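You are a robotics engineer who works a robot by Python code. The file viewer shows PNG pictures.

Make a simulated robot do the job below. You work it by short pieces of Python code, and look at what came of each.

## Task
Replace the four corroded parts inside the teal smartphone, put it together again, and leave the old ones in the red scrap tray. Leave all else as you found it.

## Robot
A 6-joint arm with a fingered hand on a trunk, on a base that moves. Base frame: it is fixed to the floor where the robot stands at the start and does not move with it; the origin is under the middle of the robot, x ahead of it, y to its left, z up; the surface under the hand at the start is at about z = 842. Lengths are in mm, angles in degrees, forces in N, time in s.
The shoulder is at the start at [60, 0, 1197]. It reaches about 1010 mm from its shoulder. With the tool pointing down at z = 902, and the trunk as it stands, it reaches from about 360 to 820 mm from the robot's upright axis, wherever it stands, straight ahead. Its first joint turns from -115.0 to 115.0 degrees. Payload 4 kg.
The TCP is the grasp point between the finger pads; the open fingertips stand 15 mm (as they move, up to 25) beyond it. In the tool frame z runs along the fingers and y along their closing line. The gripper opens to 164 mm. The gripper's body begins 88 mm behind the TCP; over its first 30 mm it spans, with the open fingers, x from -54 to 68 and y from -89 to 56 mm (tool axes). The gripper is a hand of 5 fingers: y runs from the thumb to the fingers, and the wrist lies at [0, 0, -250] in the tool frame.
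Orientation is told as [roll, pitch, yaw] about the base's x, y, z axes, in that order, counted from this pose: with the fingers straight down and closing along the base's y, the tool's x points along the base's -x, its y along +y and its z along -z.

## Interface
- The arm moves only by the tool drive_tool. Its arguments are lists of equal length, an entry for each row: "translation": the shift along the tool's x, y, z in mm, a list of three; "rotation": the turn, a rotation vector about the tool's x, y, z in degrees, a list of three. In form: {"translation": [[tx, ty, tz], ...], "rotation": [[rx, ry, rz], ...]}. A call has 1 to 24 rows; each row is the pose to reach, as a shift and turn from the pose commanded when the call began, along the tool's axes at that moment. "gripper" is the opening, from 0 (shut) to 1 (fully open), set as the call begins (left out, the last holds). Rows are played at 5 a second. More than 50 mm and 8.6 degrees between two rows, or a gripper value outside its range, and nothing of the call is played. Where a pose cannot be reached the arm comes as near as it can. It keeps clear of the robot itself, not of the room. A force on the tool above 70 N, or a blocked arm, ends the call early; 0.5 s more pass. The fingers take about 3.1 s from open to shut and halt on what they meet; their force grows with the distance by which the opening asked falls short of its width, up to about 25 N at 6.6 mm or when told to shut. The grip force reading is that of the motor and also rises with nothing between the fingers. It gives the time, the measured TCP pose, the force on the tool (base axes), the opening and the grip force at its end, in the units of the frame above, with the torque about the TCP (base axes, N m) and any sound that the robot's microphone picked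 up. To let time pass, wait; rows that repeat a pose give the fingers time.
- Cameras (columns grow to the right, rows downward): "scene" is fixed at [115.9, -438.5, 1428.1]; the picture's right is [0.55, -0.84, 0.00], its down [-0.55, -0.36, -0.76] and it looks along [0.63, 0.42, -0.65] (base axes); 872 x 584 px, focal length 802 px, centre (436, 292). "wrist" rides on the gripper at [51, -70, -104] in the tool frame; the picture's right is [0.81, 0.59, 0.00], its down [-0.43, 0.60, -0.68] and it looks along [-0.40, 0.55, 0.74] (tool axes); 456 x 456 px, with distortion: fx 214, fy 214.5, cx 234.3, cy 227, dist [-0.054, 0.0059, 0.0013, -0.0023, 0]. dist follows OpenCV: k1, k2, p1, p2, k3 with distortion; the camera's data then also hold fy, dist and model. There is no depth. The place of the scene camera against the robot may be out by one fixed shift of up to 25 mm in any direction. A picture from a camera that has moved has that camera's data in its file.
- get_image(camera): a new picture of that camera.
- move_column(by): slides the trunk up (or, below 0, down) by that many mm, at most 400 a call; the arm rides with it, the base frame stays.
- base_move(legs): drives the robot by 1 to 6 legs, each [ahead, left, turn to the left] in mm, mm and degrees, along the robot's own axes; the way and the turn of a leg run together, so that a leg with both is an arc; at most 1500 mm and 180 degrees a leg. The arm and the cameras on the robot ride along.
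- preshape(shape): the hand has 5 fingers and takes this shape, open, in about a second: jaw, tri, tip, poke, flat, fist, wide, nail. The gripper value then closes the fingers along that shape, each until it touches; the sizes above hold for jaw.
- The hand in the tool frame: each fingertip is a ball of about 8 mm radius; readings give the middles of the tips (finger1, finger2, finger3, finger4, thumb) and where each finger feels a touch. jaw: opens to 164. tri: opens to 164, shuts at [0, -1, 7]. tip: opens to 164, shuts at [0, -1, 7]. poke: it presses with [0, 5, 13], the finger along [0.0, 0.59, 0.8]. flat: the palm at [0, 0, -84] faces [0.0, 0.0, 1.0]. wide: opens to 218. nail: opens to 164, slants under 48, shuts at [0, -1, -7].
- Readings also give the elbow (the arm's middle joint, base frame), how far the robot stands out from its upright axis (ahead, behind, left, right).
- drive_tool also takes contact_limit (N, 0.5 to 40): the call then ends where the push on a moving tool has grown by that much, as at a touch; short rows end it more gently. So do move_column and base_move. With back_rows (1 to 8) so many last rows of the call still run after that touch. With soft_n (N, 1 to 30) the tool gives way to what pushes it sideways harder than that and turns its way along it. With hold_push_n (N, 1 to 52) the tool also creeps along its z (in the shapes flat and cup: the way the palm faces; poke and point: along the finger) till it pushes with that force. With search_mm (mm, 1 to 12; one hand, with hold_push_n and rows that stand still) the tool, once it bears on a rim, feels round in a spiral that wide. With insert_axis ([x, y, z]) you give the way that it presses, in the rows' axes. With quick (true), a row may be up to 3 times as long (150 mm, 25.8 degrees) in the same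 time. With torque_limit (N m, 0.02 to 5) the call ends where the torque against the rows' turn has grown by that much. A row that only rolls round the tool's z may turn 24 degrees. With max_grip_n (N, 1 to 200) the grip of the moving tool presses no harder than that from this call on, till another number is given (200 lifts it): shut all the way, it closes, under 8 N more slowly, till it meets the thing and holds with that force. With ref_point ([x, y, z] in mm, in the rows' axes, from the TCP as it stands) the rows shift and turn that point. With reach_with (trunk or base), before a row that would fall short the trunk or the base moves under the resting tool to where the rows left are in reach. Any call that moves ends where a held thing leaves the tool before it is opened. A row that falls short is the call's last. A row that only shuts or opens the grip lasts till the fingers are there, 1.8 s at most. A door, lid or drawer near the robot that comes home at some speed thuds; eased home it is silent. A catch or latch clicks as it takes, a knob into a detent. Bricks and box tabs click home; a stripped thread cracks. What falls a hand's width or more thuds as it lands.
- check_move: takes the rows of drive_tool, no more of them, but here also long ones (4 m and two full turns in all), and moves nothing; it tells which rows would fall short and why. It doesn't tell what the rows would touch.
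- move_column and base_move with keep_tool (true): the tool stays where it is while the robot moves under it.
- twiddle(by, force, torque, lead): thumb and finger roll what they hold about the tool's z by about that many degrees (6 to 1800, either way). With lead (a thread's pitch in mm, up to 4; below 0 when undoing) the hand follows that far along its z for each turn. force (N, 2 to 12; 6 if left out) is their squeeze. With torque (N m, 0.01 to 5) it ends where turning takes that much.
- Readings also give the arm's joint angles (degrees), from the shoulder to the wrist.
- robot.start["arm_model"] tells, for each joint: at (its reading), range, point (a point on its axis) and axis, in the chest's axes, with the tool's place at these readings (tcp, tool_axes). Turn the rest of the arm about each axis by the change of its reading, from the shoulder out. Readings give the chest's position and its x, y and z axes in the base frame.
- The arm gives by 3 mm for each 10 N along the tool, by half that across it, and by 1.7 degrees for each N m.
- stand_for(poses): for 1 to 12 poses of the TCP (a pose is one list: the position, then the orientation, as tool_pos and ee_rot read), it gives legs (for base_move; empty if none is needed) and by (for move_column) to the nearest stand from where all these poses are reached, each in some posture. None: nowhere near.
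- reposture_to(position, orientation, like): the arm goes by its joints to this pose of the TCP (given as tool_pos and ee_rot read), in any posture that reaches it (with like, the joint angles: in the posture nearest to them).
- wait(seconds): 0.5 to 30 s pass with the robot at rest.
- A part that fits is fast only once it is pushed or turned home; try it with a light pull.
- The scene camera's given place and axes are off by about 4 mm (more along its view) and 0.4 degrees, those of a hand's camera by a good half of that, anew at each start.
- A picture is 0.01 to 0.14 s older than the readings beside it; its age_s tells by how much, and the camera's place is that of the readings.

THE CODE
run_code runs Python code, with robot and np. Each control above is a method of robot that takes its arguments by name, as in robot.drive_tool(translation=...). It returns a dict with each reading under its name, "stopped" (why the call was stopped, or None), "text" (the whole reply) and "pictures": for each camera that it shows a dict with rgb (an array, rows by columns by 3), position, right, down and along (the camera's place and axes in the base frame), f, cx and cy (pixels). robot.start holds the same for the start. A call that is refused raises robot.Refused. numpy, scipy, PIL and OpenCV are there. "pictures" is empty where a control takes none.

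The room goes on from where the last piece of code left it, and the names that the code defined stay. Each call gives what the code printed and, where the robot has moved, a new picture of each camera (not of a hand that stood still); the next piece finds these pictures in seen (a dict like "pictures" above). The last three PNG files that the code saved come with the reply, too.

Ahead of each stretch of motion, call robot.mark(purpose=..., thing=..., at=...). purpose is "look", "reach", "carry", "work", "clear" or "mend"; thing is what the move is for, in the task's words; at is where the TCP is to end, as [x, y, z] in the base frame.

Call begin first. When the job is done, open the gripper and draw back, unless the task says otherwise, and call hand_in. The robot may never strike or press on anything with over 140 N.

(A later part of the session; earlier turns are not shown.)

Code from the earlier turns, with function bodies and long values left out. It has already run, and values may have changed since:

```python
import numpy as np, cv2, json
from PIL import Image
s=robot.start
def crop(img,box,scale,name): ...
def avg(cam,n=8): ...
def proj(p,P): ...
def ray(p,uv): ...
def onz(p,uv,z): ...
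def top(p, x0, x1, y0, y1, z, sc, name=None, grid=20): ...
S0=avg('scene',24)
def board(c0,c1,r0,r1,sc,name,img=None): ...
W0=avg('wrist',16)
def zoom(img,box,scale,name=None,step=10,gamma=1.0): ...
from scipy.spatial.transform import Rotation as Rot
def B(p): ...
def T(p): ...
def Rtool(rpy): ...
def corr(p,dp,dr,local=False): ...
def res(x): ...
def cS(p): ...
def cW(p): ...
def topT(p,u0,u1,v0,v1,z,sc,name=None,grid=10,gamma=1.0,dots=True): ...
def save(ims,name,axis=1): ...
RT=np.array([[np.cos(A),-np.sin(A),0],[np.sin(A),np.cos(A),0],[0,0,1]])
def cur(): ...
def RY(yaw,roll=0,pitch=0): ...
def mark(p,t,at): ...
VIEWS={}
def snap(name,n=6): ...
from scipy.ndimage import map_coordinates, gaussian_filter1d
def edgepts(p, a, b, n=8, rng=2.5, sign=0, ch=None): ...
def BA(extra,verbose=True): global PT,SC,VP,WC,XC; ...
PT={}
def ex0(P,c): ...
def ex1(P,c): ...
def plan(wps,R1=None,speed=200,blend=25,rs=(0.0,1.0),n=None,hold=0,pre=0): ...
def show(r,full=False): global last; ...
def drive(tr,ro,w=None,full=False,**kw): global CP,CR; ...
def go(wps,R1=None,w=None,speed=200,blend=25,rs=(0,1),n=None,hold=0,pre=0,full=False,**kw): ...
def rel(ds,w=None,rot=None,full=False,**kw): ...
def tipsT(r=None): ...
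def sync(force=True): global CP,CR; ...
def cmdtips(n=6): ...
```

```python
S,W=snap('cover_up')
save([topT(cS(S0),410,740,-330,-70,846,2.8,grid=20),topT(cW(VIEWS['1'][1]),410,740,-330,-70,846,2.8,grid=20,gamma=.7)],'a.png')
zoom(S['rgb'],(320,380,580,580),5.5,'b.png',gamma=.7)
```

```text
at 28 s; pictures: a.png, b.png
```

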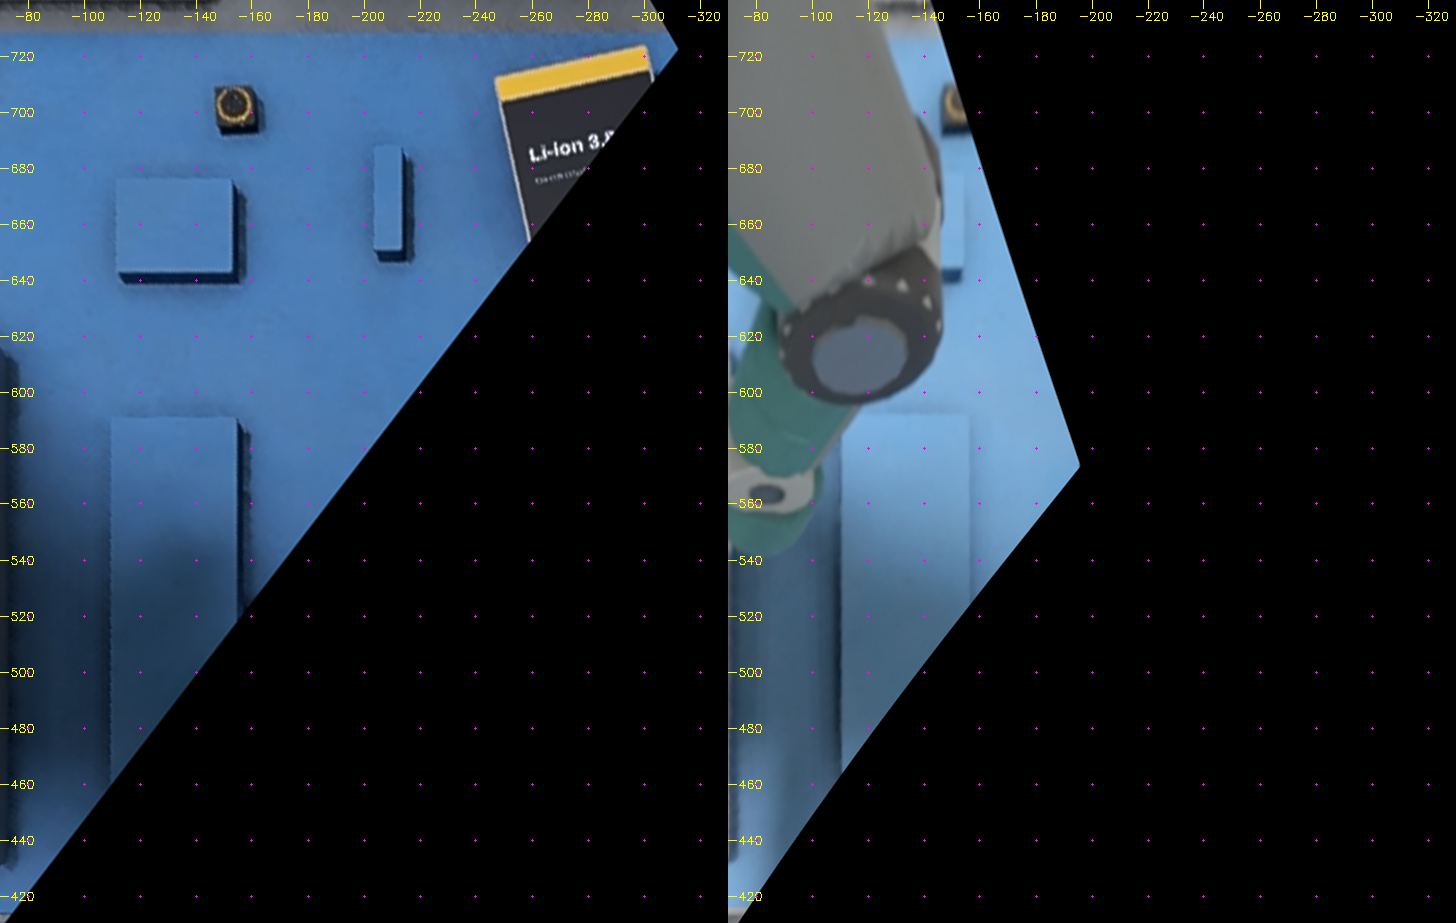

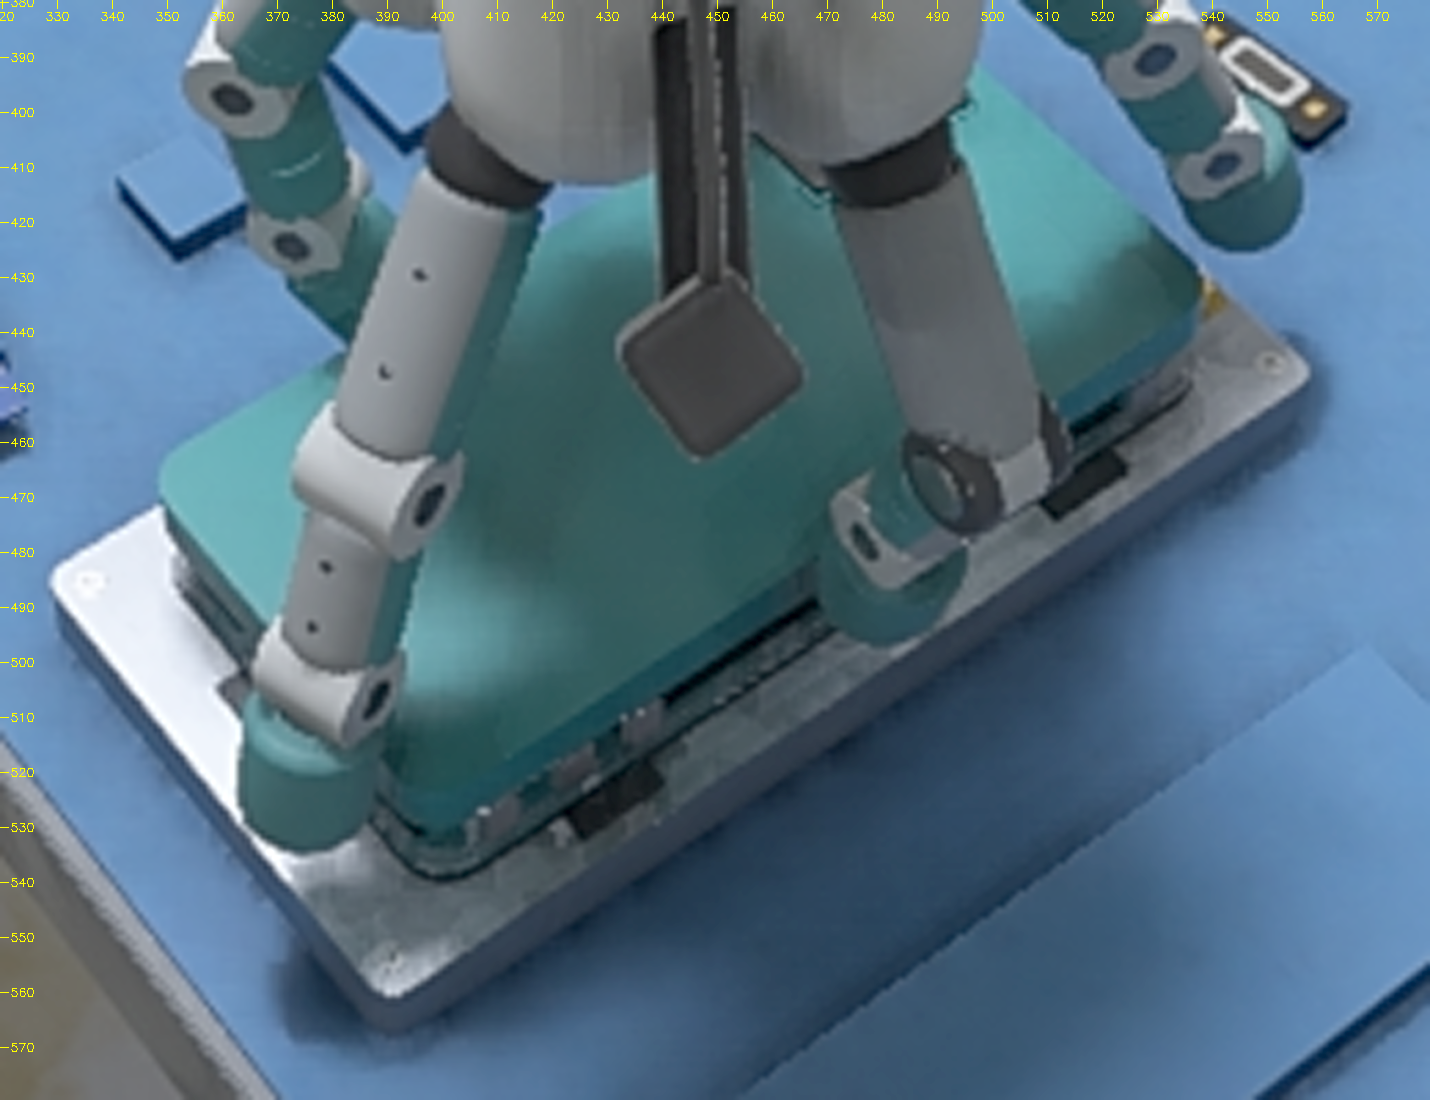

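```python
mark('carry','back cover of the teal smartphone',[530,-128,862])
go([[526,-19,905],[530,-128,905],[530,-128,872]],RY(-0.2),speed=150)
S,W=snap('cover_over')
go([[530,-128,853]],speed=15,contact_limit=3,full=True); print(tipsT())
```

```text
t 31.0 T [ 528.93 -128.6   871.  ] cmd [ 530. -128.  872.] rot -0.3 -0.1 -0.25 F [-0.2 -0.8  0.1] M [ 0.02 -0.02  0.01] w 77.9 g 14.1 stop None
    touch [None, [501.9, -96.3, 865.1], [556.5, -96.9, 864.8], None, [528.6, -171.8, 864.6]]
t 33.1 T [ 528.42 -128.67  859.8 ] cmd [ 528.38 -128.78  859.17] rot -0.2 0.1 -0.35 F [0.3 0.7 2.1] M [-0.    0.17 -0.04] w 78.2 g 14.4 stop stopped in row 8: the force on the tool changed by as much as was asked; the commanded pose now lies on the row's line, as far along as the tool got
    {'stopped in row 8': "the force on the tool changed by as much as was asked; the commanded pose now lies on the row's line, as far along as the tool got"}
    touch [[438.3, -157.5, 848.4], [501.9, -97.4, 853.7], [556.0, -98.3, 853.7], None, [528.1, -173.0, 852.5]]
    tips [[89.6, -28.8, 5.5], [27.8, 37.6, 5.5], [-28.4, 36.8, 5.9], [-92.4, -30.0, 3.8], [0.0, -50.3, 7.3]] touch [[89.9, -29.3, 11.7], [26.7, 31.1, 6.0], [-27.4, 30.6, 5.9], None, [0.0, -44.3, 7.5]] joints [36.2, 40.0, 0.0, 109.9, -0.5, 30.0, -106.6]
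[[ 438.6 -156.9  854.6]
 [ 500.8  -90.9  854.2]
 [ 557.   -92.1  853.7]
 [ 620.6 -159.2  855.9]
 [ 528.1 -179.   852.7]]
at 33 s; pictures: scene, wrist
```

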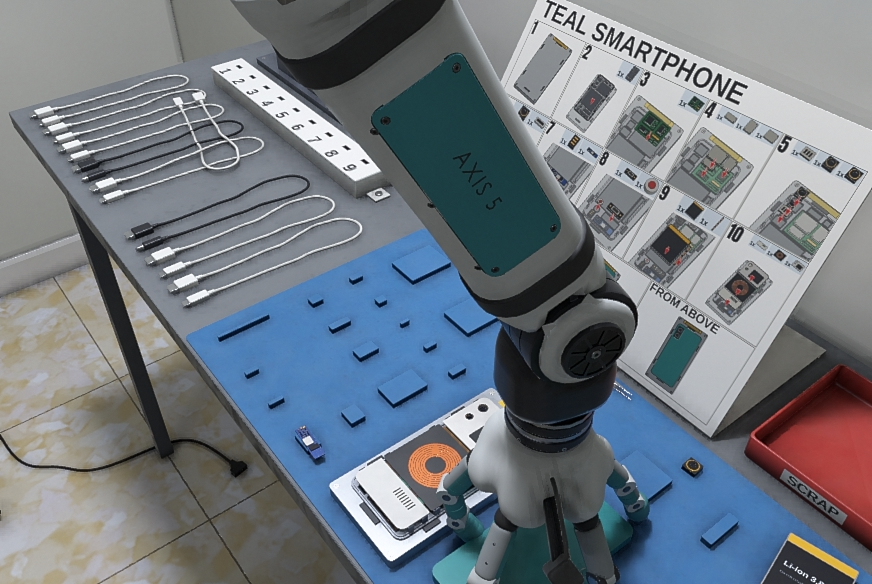

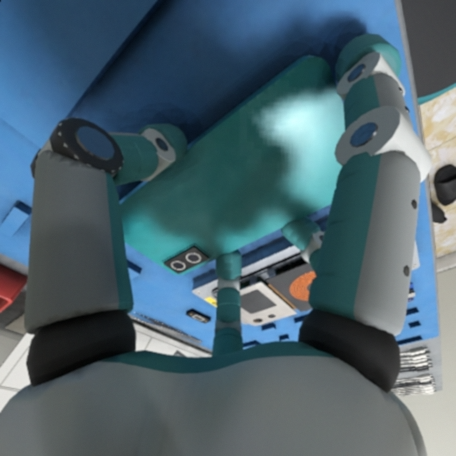

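```python
S,W=snap('cover_down')
save([topT(cW(VIEWS['cover_over'][1]),400,640,-210,-70,848,4,grid=20,gamma=.6),topT(W,400,640,-210,-70,848,4,grid=20,gamma=.6)],'a.png')
zoom(S['rgb'],(320,380,580,584),5.5,'b.png',gamma=.8)
```

```text
at 33 s; pictures: a.png, b.png
```

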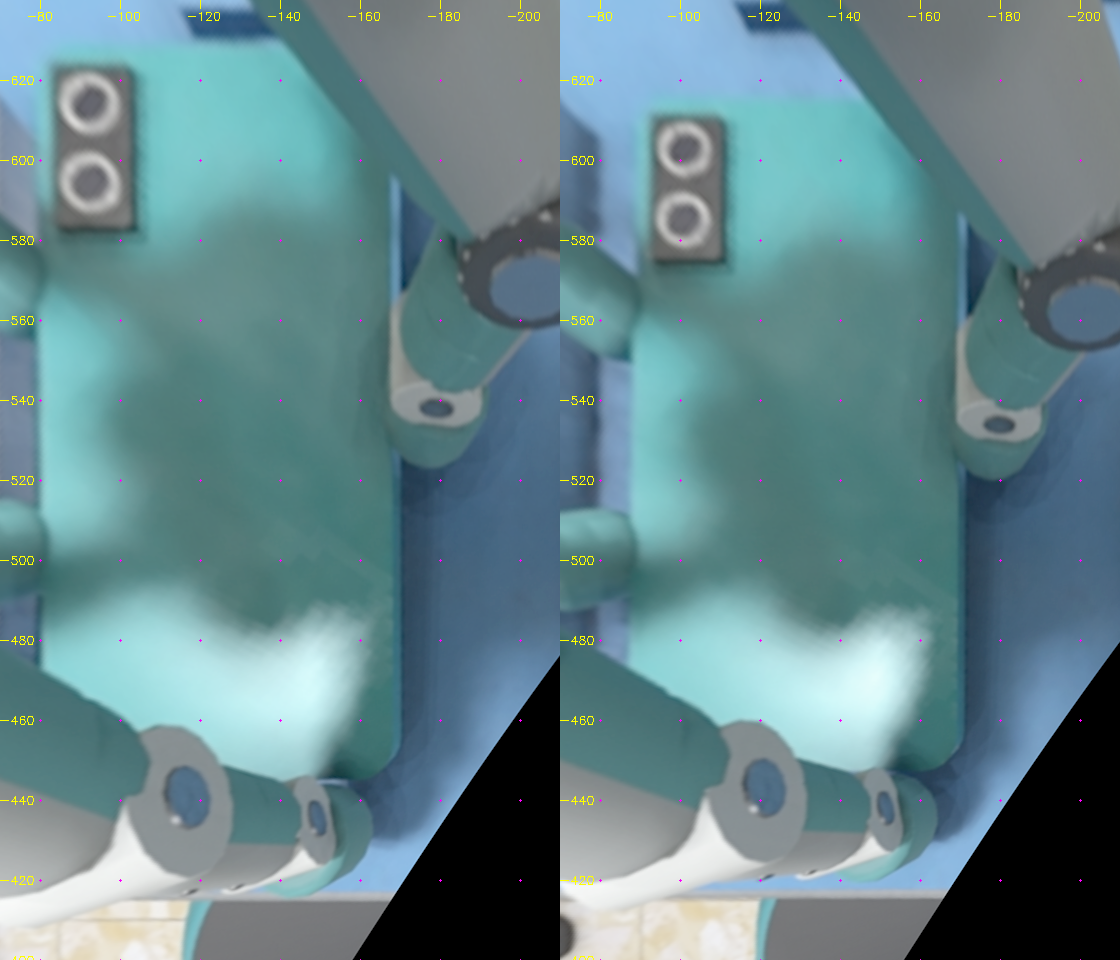

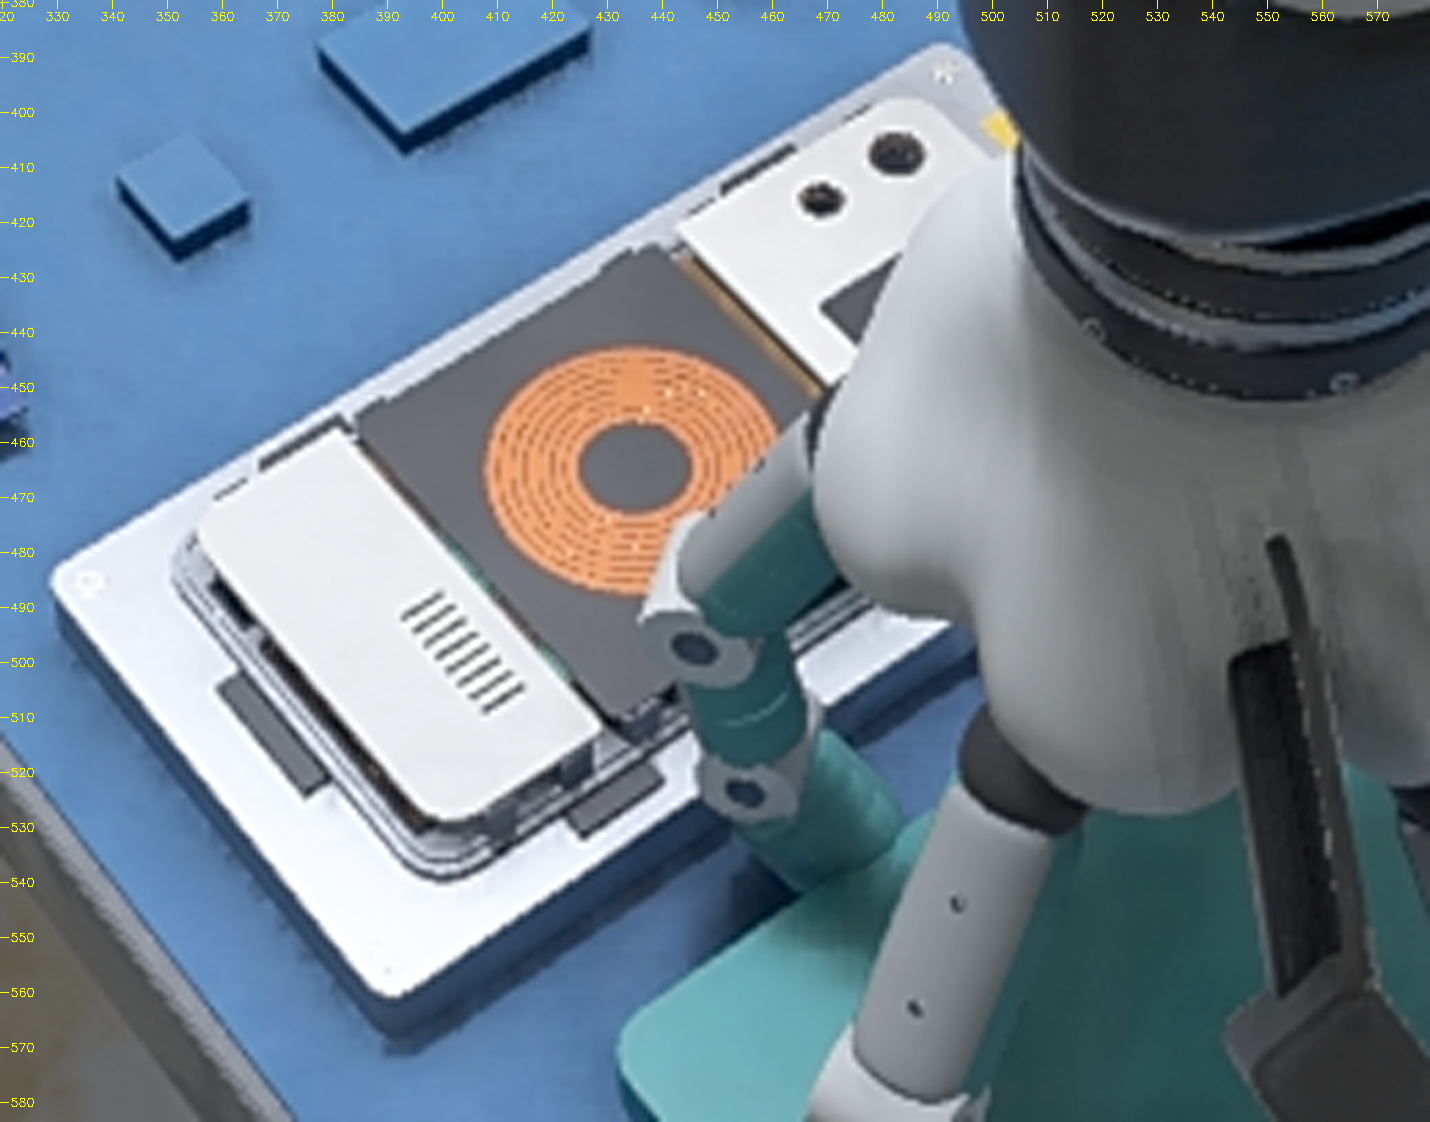

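```python
def ring(p,c,r,w=0.8,rng=2,sign=1,step=.1):
    # find centre of a bright ring of radius r at table point c (u,v,z)
    img=p['rgb'].astype(float).mean(2); th=np.linspace(0,2*np.pi,48,endpoint=False); best=None
    from scipy.ndimage import spline_filter
    sf=spline_filter(img,3)
    def sc(d):
        def m(rr):
            Pq=np.stack([c[0]+d[0]+rr*np.cos(th),c[1]+d[1]+rr*np.sin(th),np.full_like(th,c[2])],1); uv=proj(p,B(Pq))
            return map_coordinates(sf,[uv[:,1],uv[:,0]],order=3,prefilter=False,mode='nearest').mean()
        return sign*(m(r)-.5*(m(r-2*w)+m(r+2*w)))
    g=np.arange(-rng,rng+.01,.5); d=max(((a,b) for a in g for b in g),key=sc)
    from scipy.optimize import minimize
    o=minimize(lambda x:-sc(x),d,method='Nelder-Mead',options=dict(xatol=.01,initial_simplex=np.array(d)+np.array([[0,0],[.3,0],[0,.3]])))
    return np.array([c[0]+o.x[0],c[1]+o.x[1],c[2]]),-o.fun
for nm in ['cover_grip','cover_up','cover_over','cover_down']:
    Wv=cW(VIEWS[nm][1]); tc=T(VIEWS[nm][2]['tool_pos']); off=tc-np.array([525.89,-19.37,869.5])
    a,_=ring(Wv,PT['l1']+off,5.2,rng=4); b,_=ring(Wv,PT['l2']+off,5.2,rng=4)
    print(nm,(a-tc).round(2),(b-tc).round(2),T(Wv['position']).round(1))
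for vw,c in(('0',0),('1',1),('0',1)):
    p=(cS,cW)[c](VIEWS[vw][c]); print([(round(q[1],1),round(q[2])) for q in edgepts(p,[590,-150,848],[590,-115,848],n=3,rng=4)])
```

```text
cover_grip [60.73 19.16 -1.38] [44.62 19.23 -1.38] [473.1 -84.1 970.6]
cover_up [59.12 15.95 -1.38] [43.34 16.01 -1.38] [472.5 -84.7 982.7]
cover_over [60.96 18.57 -1.38] [44.61 18.47 -1.38] [ 475.8 -192.8  971.4]
cover_down [62.82 19.19 -1.38] [46.79 19.53 -1.38] [ 477.  -191.8  962.5]
[(np.float64(0.3), 27), (np.float64(0.1), 28), (np.float64(0.4), 27)]
[(np.float64(-0.6), 17), (np.float64(-0.7), 21), (np.float64(-3.6), 31)]
[(np.float64(-2.4), 5), (np.float64(0.3), 23), (np.float64(0.3), 20)]
at 33 s; pictures: none, as the robot has not moved
```

```python
for i in range(3):
    g=robot.get_image(camera='wrist'); print({k:v for k,v in g.items() if k not in('pictures',)}); p=g['pictures']['wrist']; print({k:v for k,v in p.items() if k!='rgb'})
def toolfromcam(p):
    M=np.stack([p['right'],p['down'],p['along']],1); U,_,Vt=np.linalg.svd(M); M=U@Vt
    R=M@MC.T; return T(np.array(p['position'])-R@PC),R
M0=np.stack([W0['right'],W0['down'],W0['along']],1); R0=Rtool(s['ee_rot']); MC=R0.T@M0; PC=R0.T@(np.array(W0['position'])-np.array(s['tool_pos']))
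print(PC,MC)
def rpy(R): 
    e=Rot.from_matrix(RT.T@R@np.diag([-1.,1,-1])).as_euler('xyz',degrees=True); return e.round(2)
for nm,(S_,W_,r_) in VIEWS.items():
    a,R=toolfromcam(W_); print(nm,a.round(2),rpy(R),'|',T(r_['tool_pos']).round(2),rpy(Rtool(r_['ee_rot'])))
```

```text
{'stopped': None, 'text': 'taken', 'taken': ''}
{'position': array([ 388.3, -341.4,  966.2]), 'right': array([-5.71e-01,  8.21e-01,  5.00e-04]), 'down': array([0.6067, 0.4216, 0.6739]), 'along': array([ 0.553 ,  0.3851, -0.7388]), 'f': 214.0, 'cx': 234.3, 'cy': 227.0, 'fy': 214.5, 'dist': array([-0.054 ,  0.0059,  0.0013, -0.0023,  0.    ]), 'model': 'radial', 'age_s': 0.024}
{'stopped': None, 'text': 'taken', 'taken': ''}
{'position': array([ 388.3, -341.4,  966.2]), 'right': array([-5.71e-01,  8.21e-01,  5.00e-04]), 'down': array([0.6067, 0.4216, 0.6739]), 'along': array([ 0.553 ,  0.3851, -0.7388]), 'f': 214.0, 'cx': 234.3, 'cy': 227.0, 'fy': 214.5, 'dist': array([-0.054 ,  0.0059,  0.0013, -0.0023,  0.    ]), 'model': 'radial', 'age_s': 0.024}
{'stopped': None, 'text': 'taken', 'taken': ''}
{'position': array([ 388.3, -341.4,  966.2]), 'right': array([-5.71e-01,  8.21e-01,  5.00e-04]), 'down': array([0.6067, 0.4216, 0.6739]), 'along': array([ 0.553 ,  0.3851, -0.7388]), 'f': 214.0, 'cx': 234.3, 'cy': 227.0, 'fy': 214.5, 'dist': array([-0.054 ,  0.0059,  0.0013, -0.0023,  0.    ]), 'model': 'radial', 'age_s': 0.024}
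[  49.98074017  -68.8        -103.51292486] [[ 0.80819964 -0.43271845 -0.39948465]
 [ 0.5889      0.595       0.5471    ]
 [ 0.00091058 -0.67735627  0.73570389]]
0 [ 519.56    3.41 1041.29] [ 0.    0.1  18.95] | [ 519.55    3.41 1041.3 ] [ 0.    0.1  18.95]
1 [523.14 -27.96 928.5 ] [-0.02  0.19 -0.13] | [522.99 -26.92 926.6 ] [-0.1   0.1  -0.15]
2 [524.47 -21.9  878.86] [ 0.99  0.15 -0.2 ] | [524.54 -20.36 877.4 ] [ 1.    0.   -0.25]
cover_grip [524.2  -20.28 870.79] [ 0.1   0.13 -0.16] | [525.89 -19.37 869.5 ] [-0.1   0.   -0.25]
cover_up [523.7  -21.11 882.78] [-0.04  0.06 -0.2 ] | [524.62 -19.07 883.4 ] [-0.1   0.   -0.25]
cover_over [ 527.32 -129.37  871.53] [-0.14 -0.14 -0.19] | [ 528.93 -128.6   871.  ] [-0.3  -0.1  -0.25]
cover_down [ 527.89 -128.43  862.29] [-0.17  0.22 -0.15] | [ 528.42 -128.67  859.8 ] [-0.2   0.1  -0.35]
at 33 s; pictures: none, as the robot has not moved
```

```python
mark('carry','back cover of the teal smartphone',[512.3,-128,859])
CP=np.array([529.,-128.3,860.])
go([[528,-128,864.5],[512.5,-128,864.5],[512.5,-128,863]],speed=50,blend=3)
go([[512.5,-128,853]],speed=12,contact_limit=3,full=True); print(tipsT())
```

```text
t 33.9 T [ 512.08 -126.04  863.  ] cmd [ 512.5 -128.   863. ] rot -0.2 -0.2 -0.35 F [-0.5 -0.4 -1.2] M [-0.02 -0.02  0.01] w 78.2 g 13.8 stop None
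    touch [None, [484.0, -94.9, 857.0], [540.0, -95.8, 856.6], None, [511.8, -171.2, 855.4]]
t 35.2 T [ 512.32 -127.65  861.9 ] cmd [ 512.17 -127.63  861.75] rot -0.2 -0.1 -0.35 F [ 1.  -0.1  0.5] M [ 0.02  0.05 -0.01] w 79.8 g 14.3 stop stopped in row 4: the force on the tool changed by as much as was asked; the commanded pose now lies on the row's line, as far along as the tool got
    {'stopped in row 4': "the force on the tool changed by as much as was asked; the commanded pose now lies on the row's line, as far along as the tool got"}
    touch [None, [485.3, -96.8, 855.9], [541.2, -96.1, 855.4], None, [512.1, -172.4, 855.0]]
    tips [[88.6, -29.0, 5.6], [27.8, 37.6, 5.5], [-28.4, 36.8, 5.9], [-92.4, -30.0, 3.8], [0.0, -50.3, 7.3]] touch [None, [27.2, 30.7, 5.8], [-28.7, 31.7, 6.4], None, [0.0, -44.7, 7.1]] joints [36.8, 38.4, 0.0, 113.2, -0.2, 28.3, -107.4]
[[ 423.6 -156.1  856.2]
 [ 484.8  -89.9  856.2]
 [ 541.   -91.   855.9]
 [ 604.5 -158.2  858.4]
 [ 512.  -178.   854.8]]
at 35 s; pictures: scene, wrist
```

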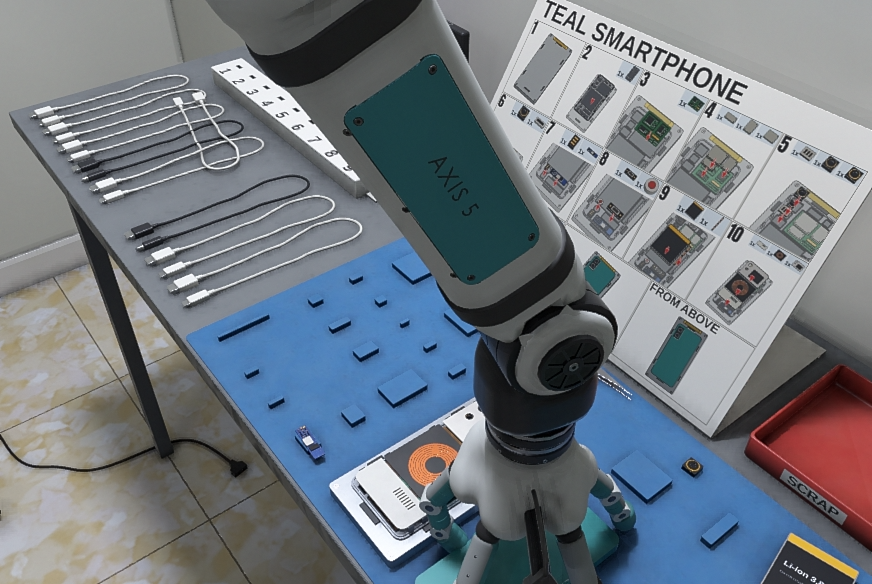

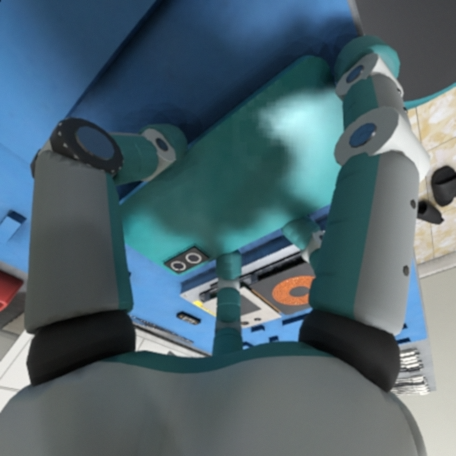

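```python
S,W=snap('cover_set')
mark('clear','back cover of the teal smartphone',[512,-128,890])
rel([[0,0,0],[0,0,0]],w=92)
mark('reach','charging coil inside the phone',[520,-20,905])
go([[512,-128,905],[520,-20,905]],RY(0),speed=150)
S,W=snap('coil_over')
save([topT(S,430,615,-75,30,864,6),topT(W,430,615,-75,30,864,6)],'a.png')
zoom(W['rgb'],(100,30,370,290),4.5,'b.png')
```

```text
t 36.9 T [ 512.13 -127.71  861.7 ] cmd [ 512.17 -127.63  861.75] rot -0.2 -0.1 -0.35 F [ 0.5 -0.5  0.4] M [ 0.01 -0.06  0.  ] w 92.6 g 0.1 stop None
    {'mean force': [0.08, 0.09, 0.39]}
t 38.8 T [518.18 -19.69 904.8 ] cmd [520. -20. 905.] rot -0.2 -0.1 -0.35 F [ 0.3 -0.3 -0.1] M [0.   0.02 0.02] w 92.6 g 0.0 stop None
at 39 s; pictures: scene, wrist, a.png, b.png
```

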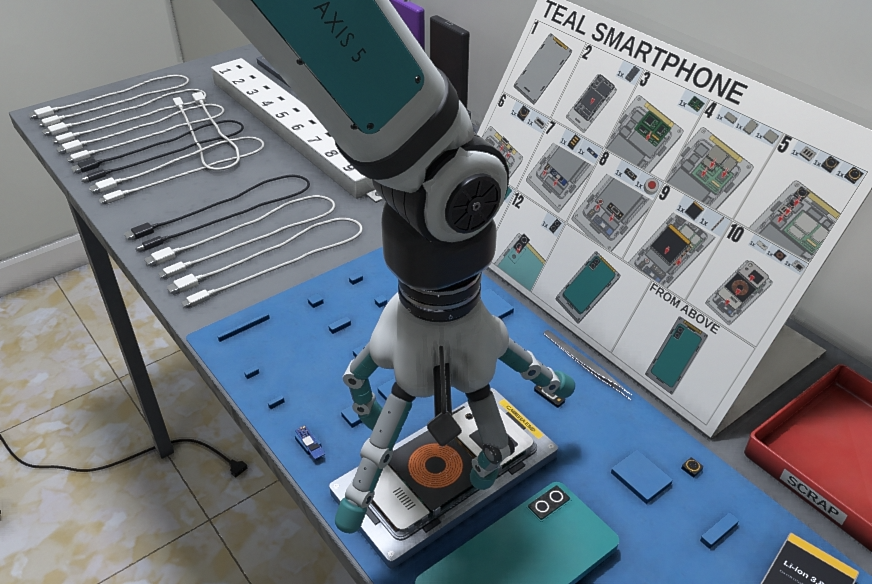

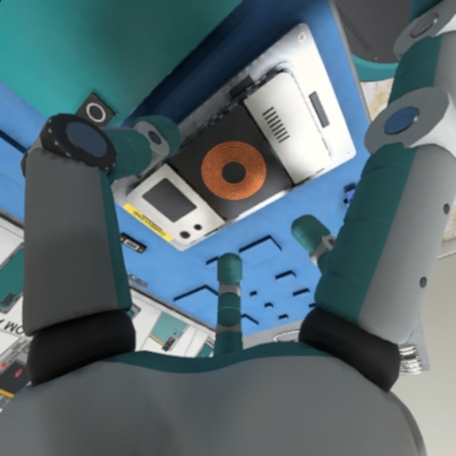

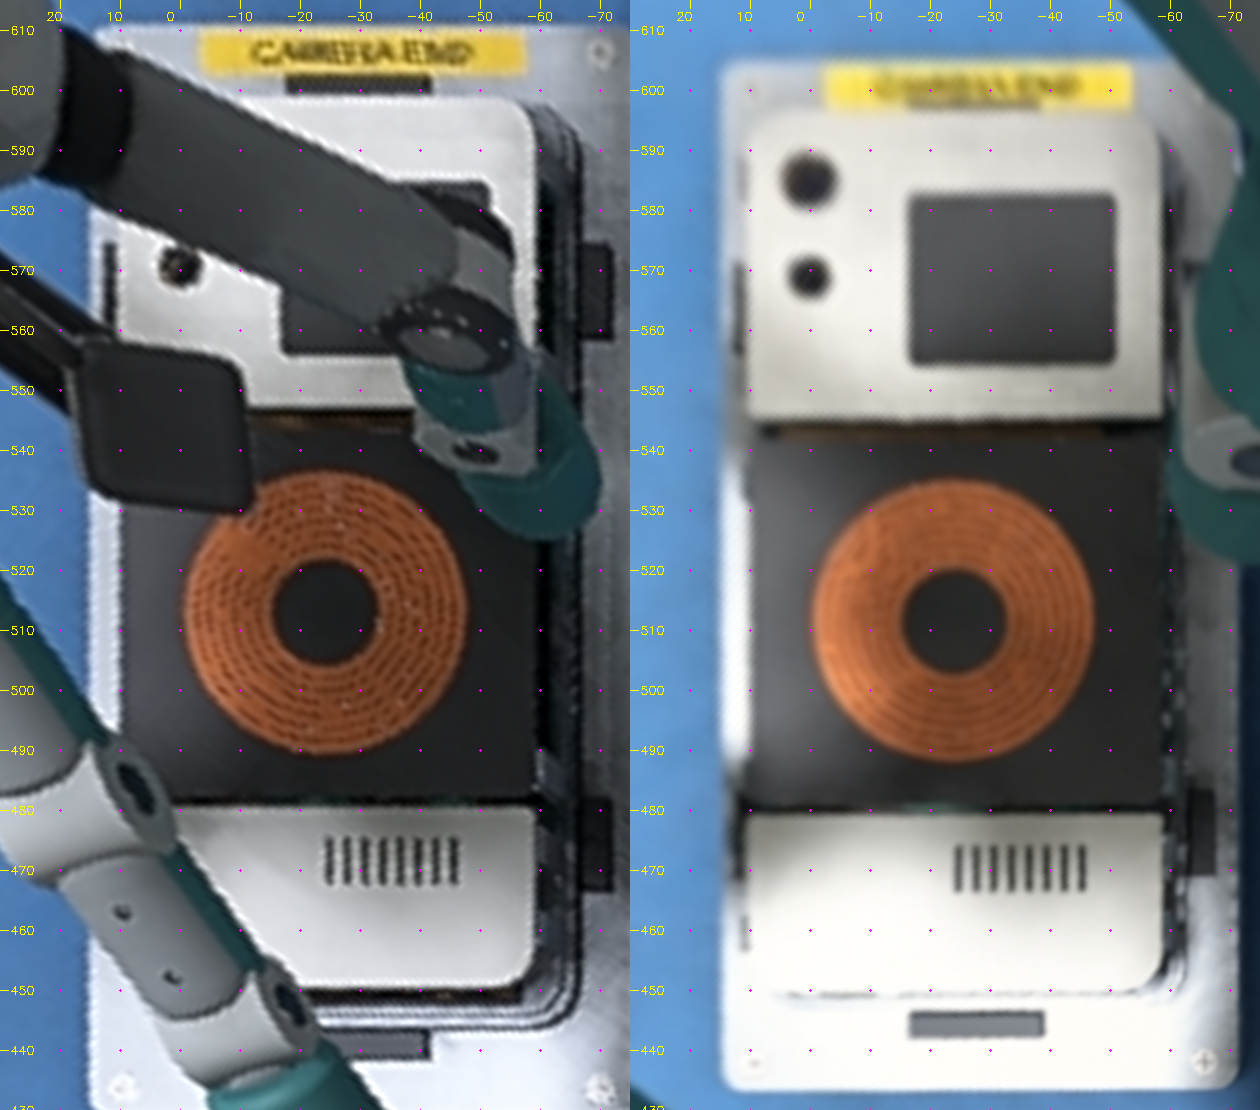

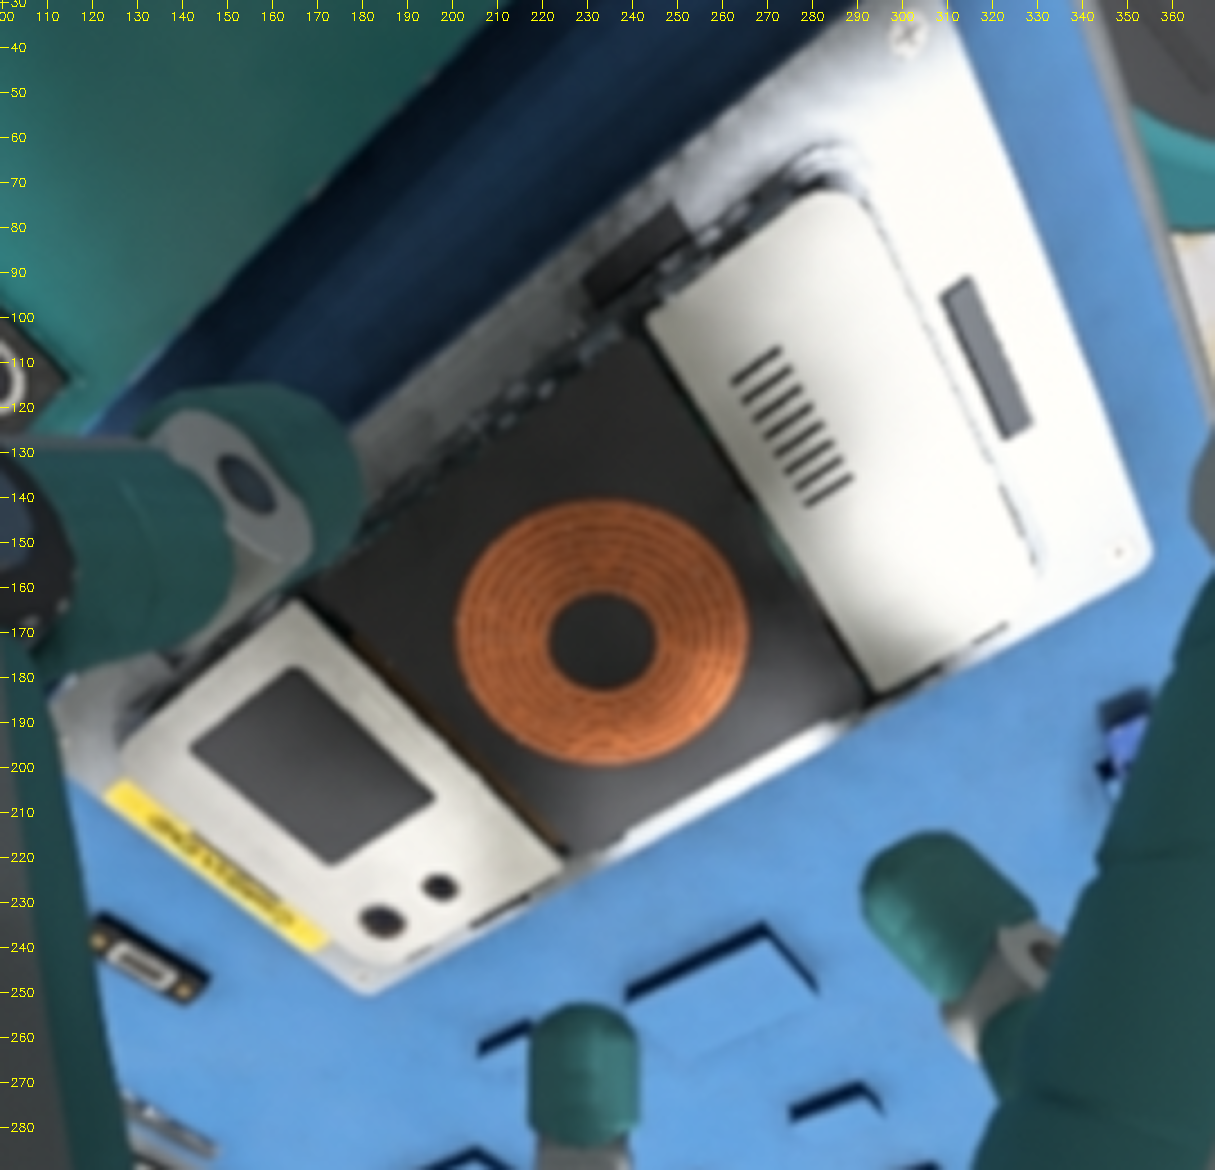

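```python
Sd=cS(VIEWS['cover_down'][0]); Ss=cS(VIEWS['cover_set'][0])
save([topT(Sd,435,615,-75,25,864,7,gamma=.8,dots=False),topT(S,435,615,-75,25,864,7,gamma=.5,dots=False)],'a.png')
zoom(S['rgb'],(385,430,545,545),9,'b.png',gamma=.5)
zoom(VIEWS['cover_set'][1]['rgb'],(175,250,325,340),9,'c.png',gamma=.7)
```

```text
at 39 s; pictures: a.png, b.png, c.png
```

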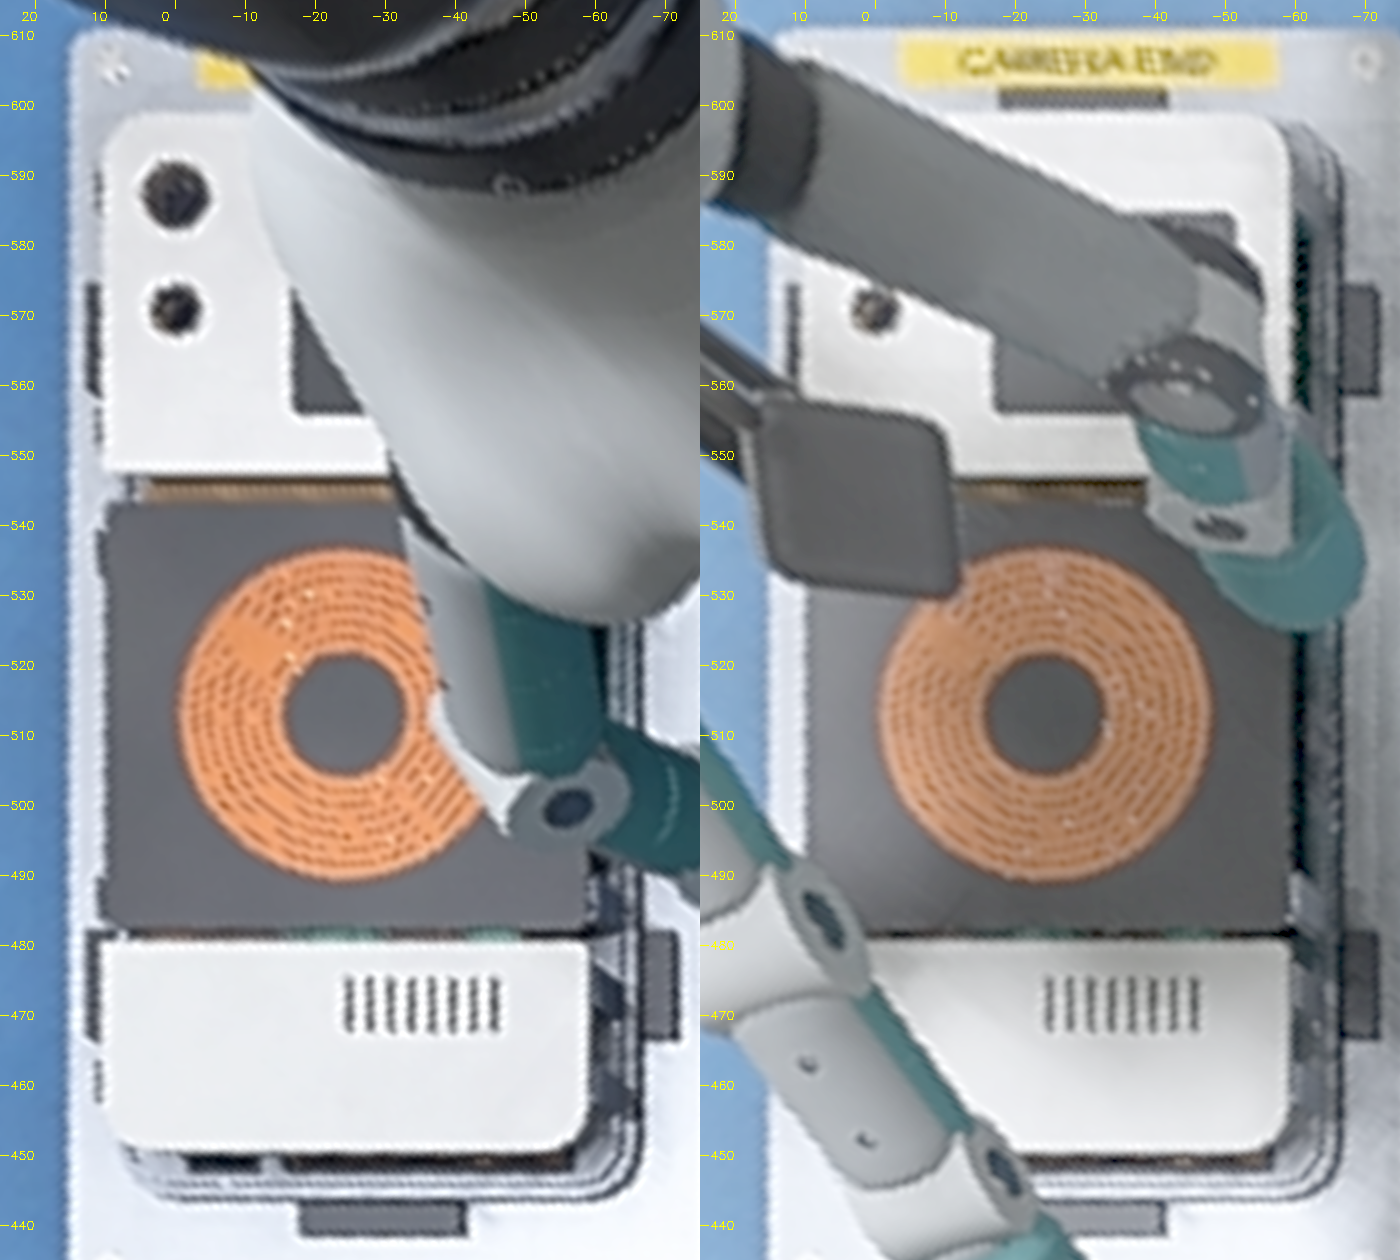

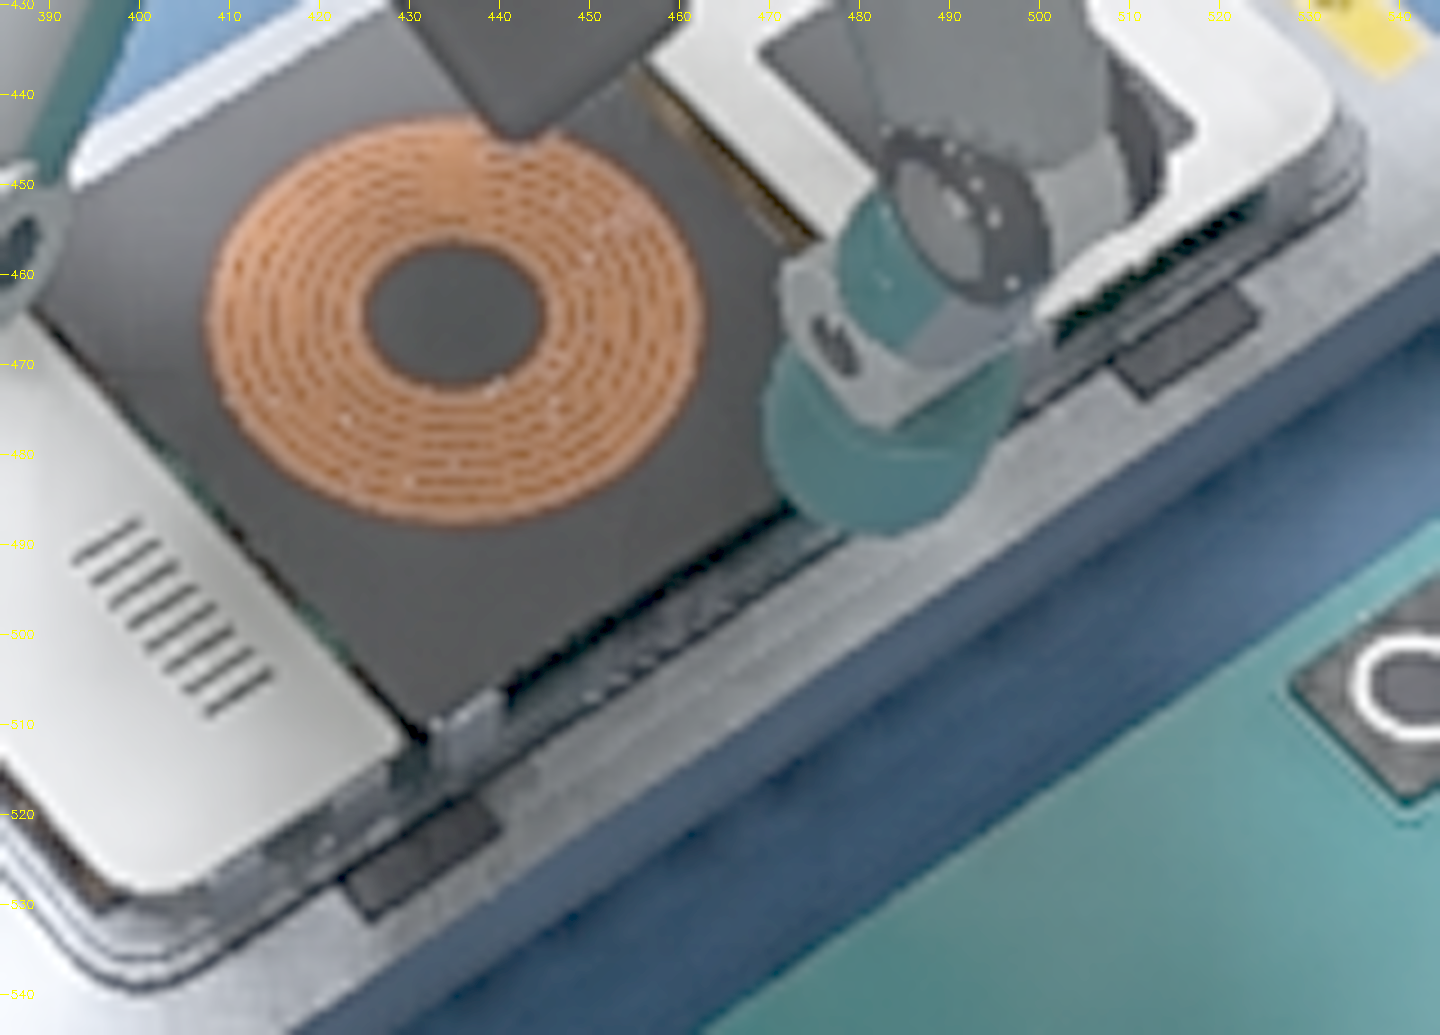

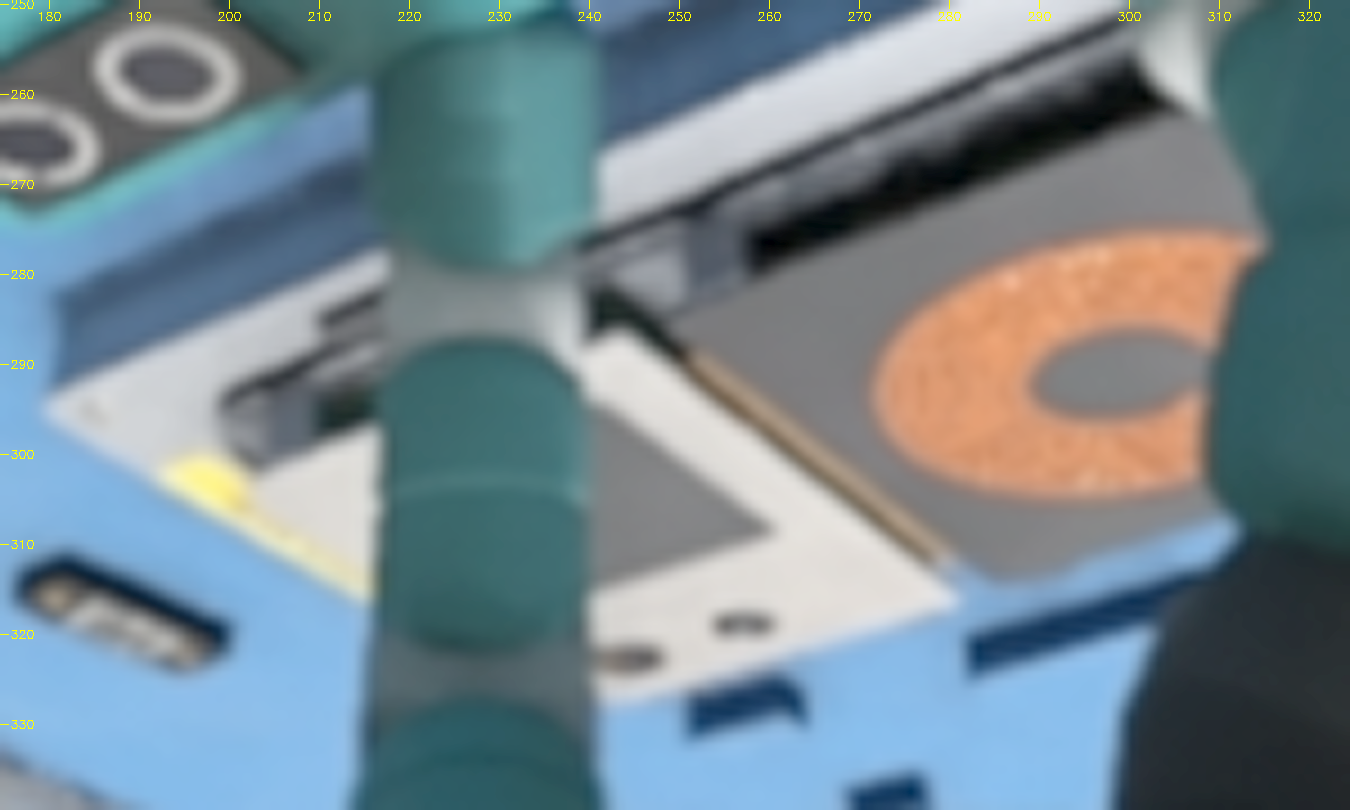

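```python
def overlay(p,r,box,sc,gamma=.7,rad=(6,10.2)):
    im=zoom(p['rgb'],box,sc,gamma=gamma)
    tc,Rt=(toolfromcam(r['W']) if 'W' in r else (T(r['tool_pos']),Rtool(r['ee_rot'])))
    def px(P): q=proj(p,P); return (int((q[0]-box[0]+.5)*sc),int((q[1]-box[1]+.5)*sc))
    for i,f in enumerate(r['fingertips']):
        a=B(tc)+Rt@np.array(f); d=(a-p['position'])@p['along']
        cv2.circle(im,px(a),3,(255,0,0),-1)
        for q in rad: cv2.circle(im,px(a),int(q*p['f']/d*sc),(255,255,0),1)
        cv2.circle(im,px(a+Rt@[0,0,9]),3,(255,0,255),-1)
        if r.get('touch') and r['touch'][i]: cv2.circle(im,px(B(tc)+Rt@np.array(r['touch'][i])),3,(0,255,0),-1)
    return im
v=VIEWS['0']; Image.fromarray(overlay(cS(v[0]),v[2],(270,260,560,410),5)).save('a.png')
v=VIEWS['cover_up']; Image.fromarray(overlay(cS(v[0]),v[2],(345,390,570,545),6.5)).save('b.png')
v=VIEWS['cover_set']; Image.fromarray(overlay(cW(v[1]),dict(v[2],W=v[1]),(120,110,330,300),6)).save('c.png')
```

```text
at 39 s; pictures: a.png, b.png, c.png
```

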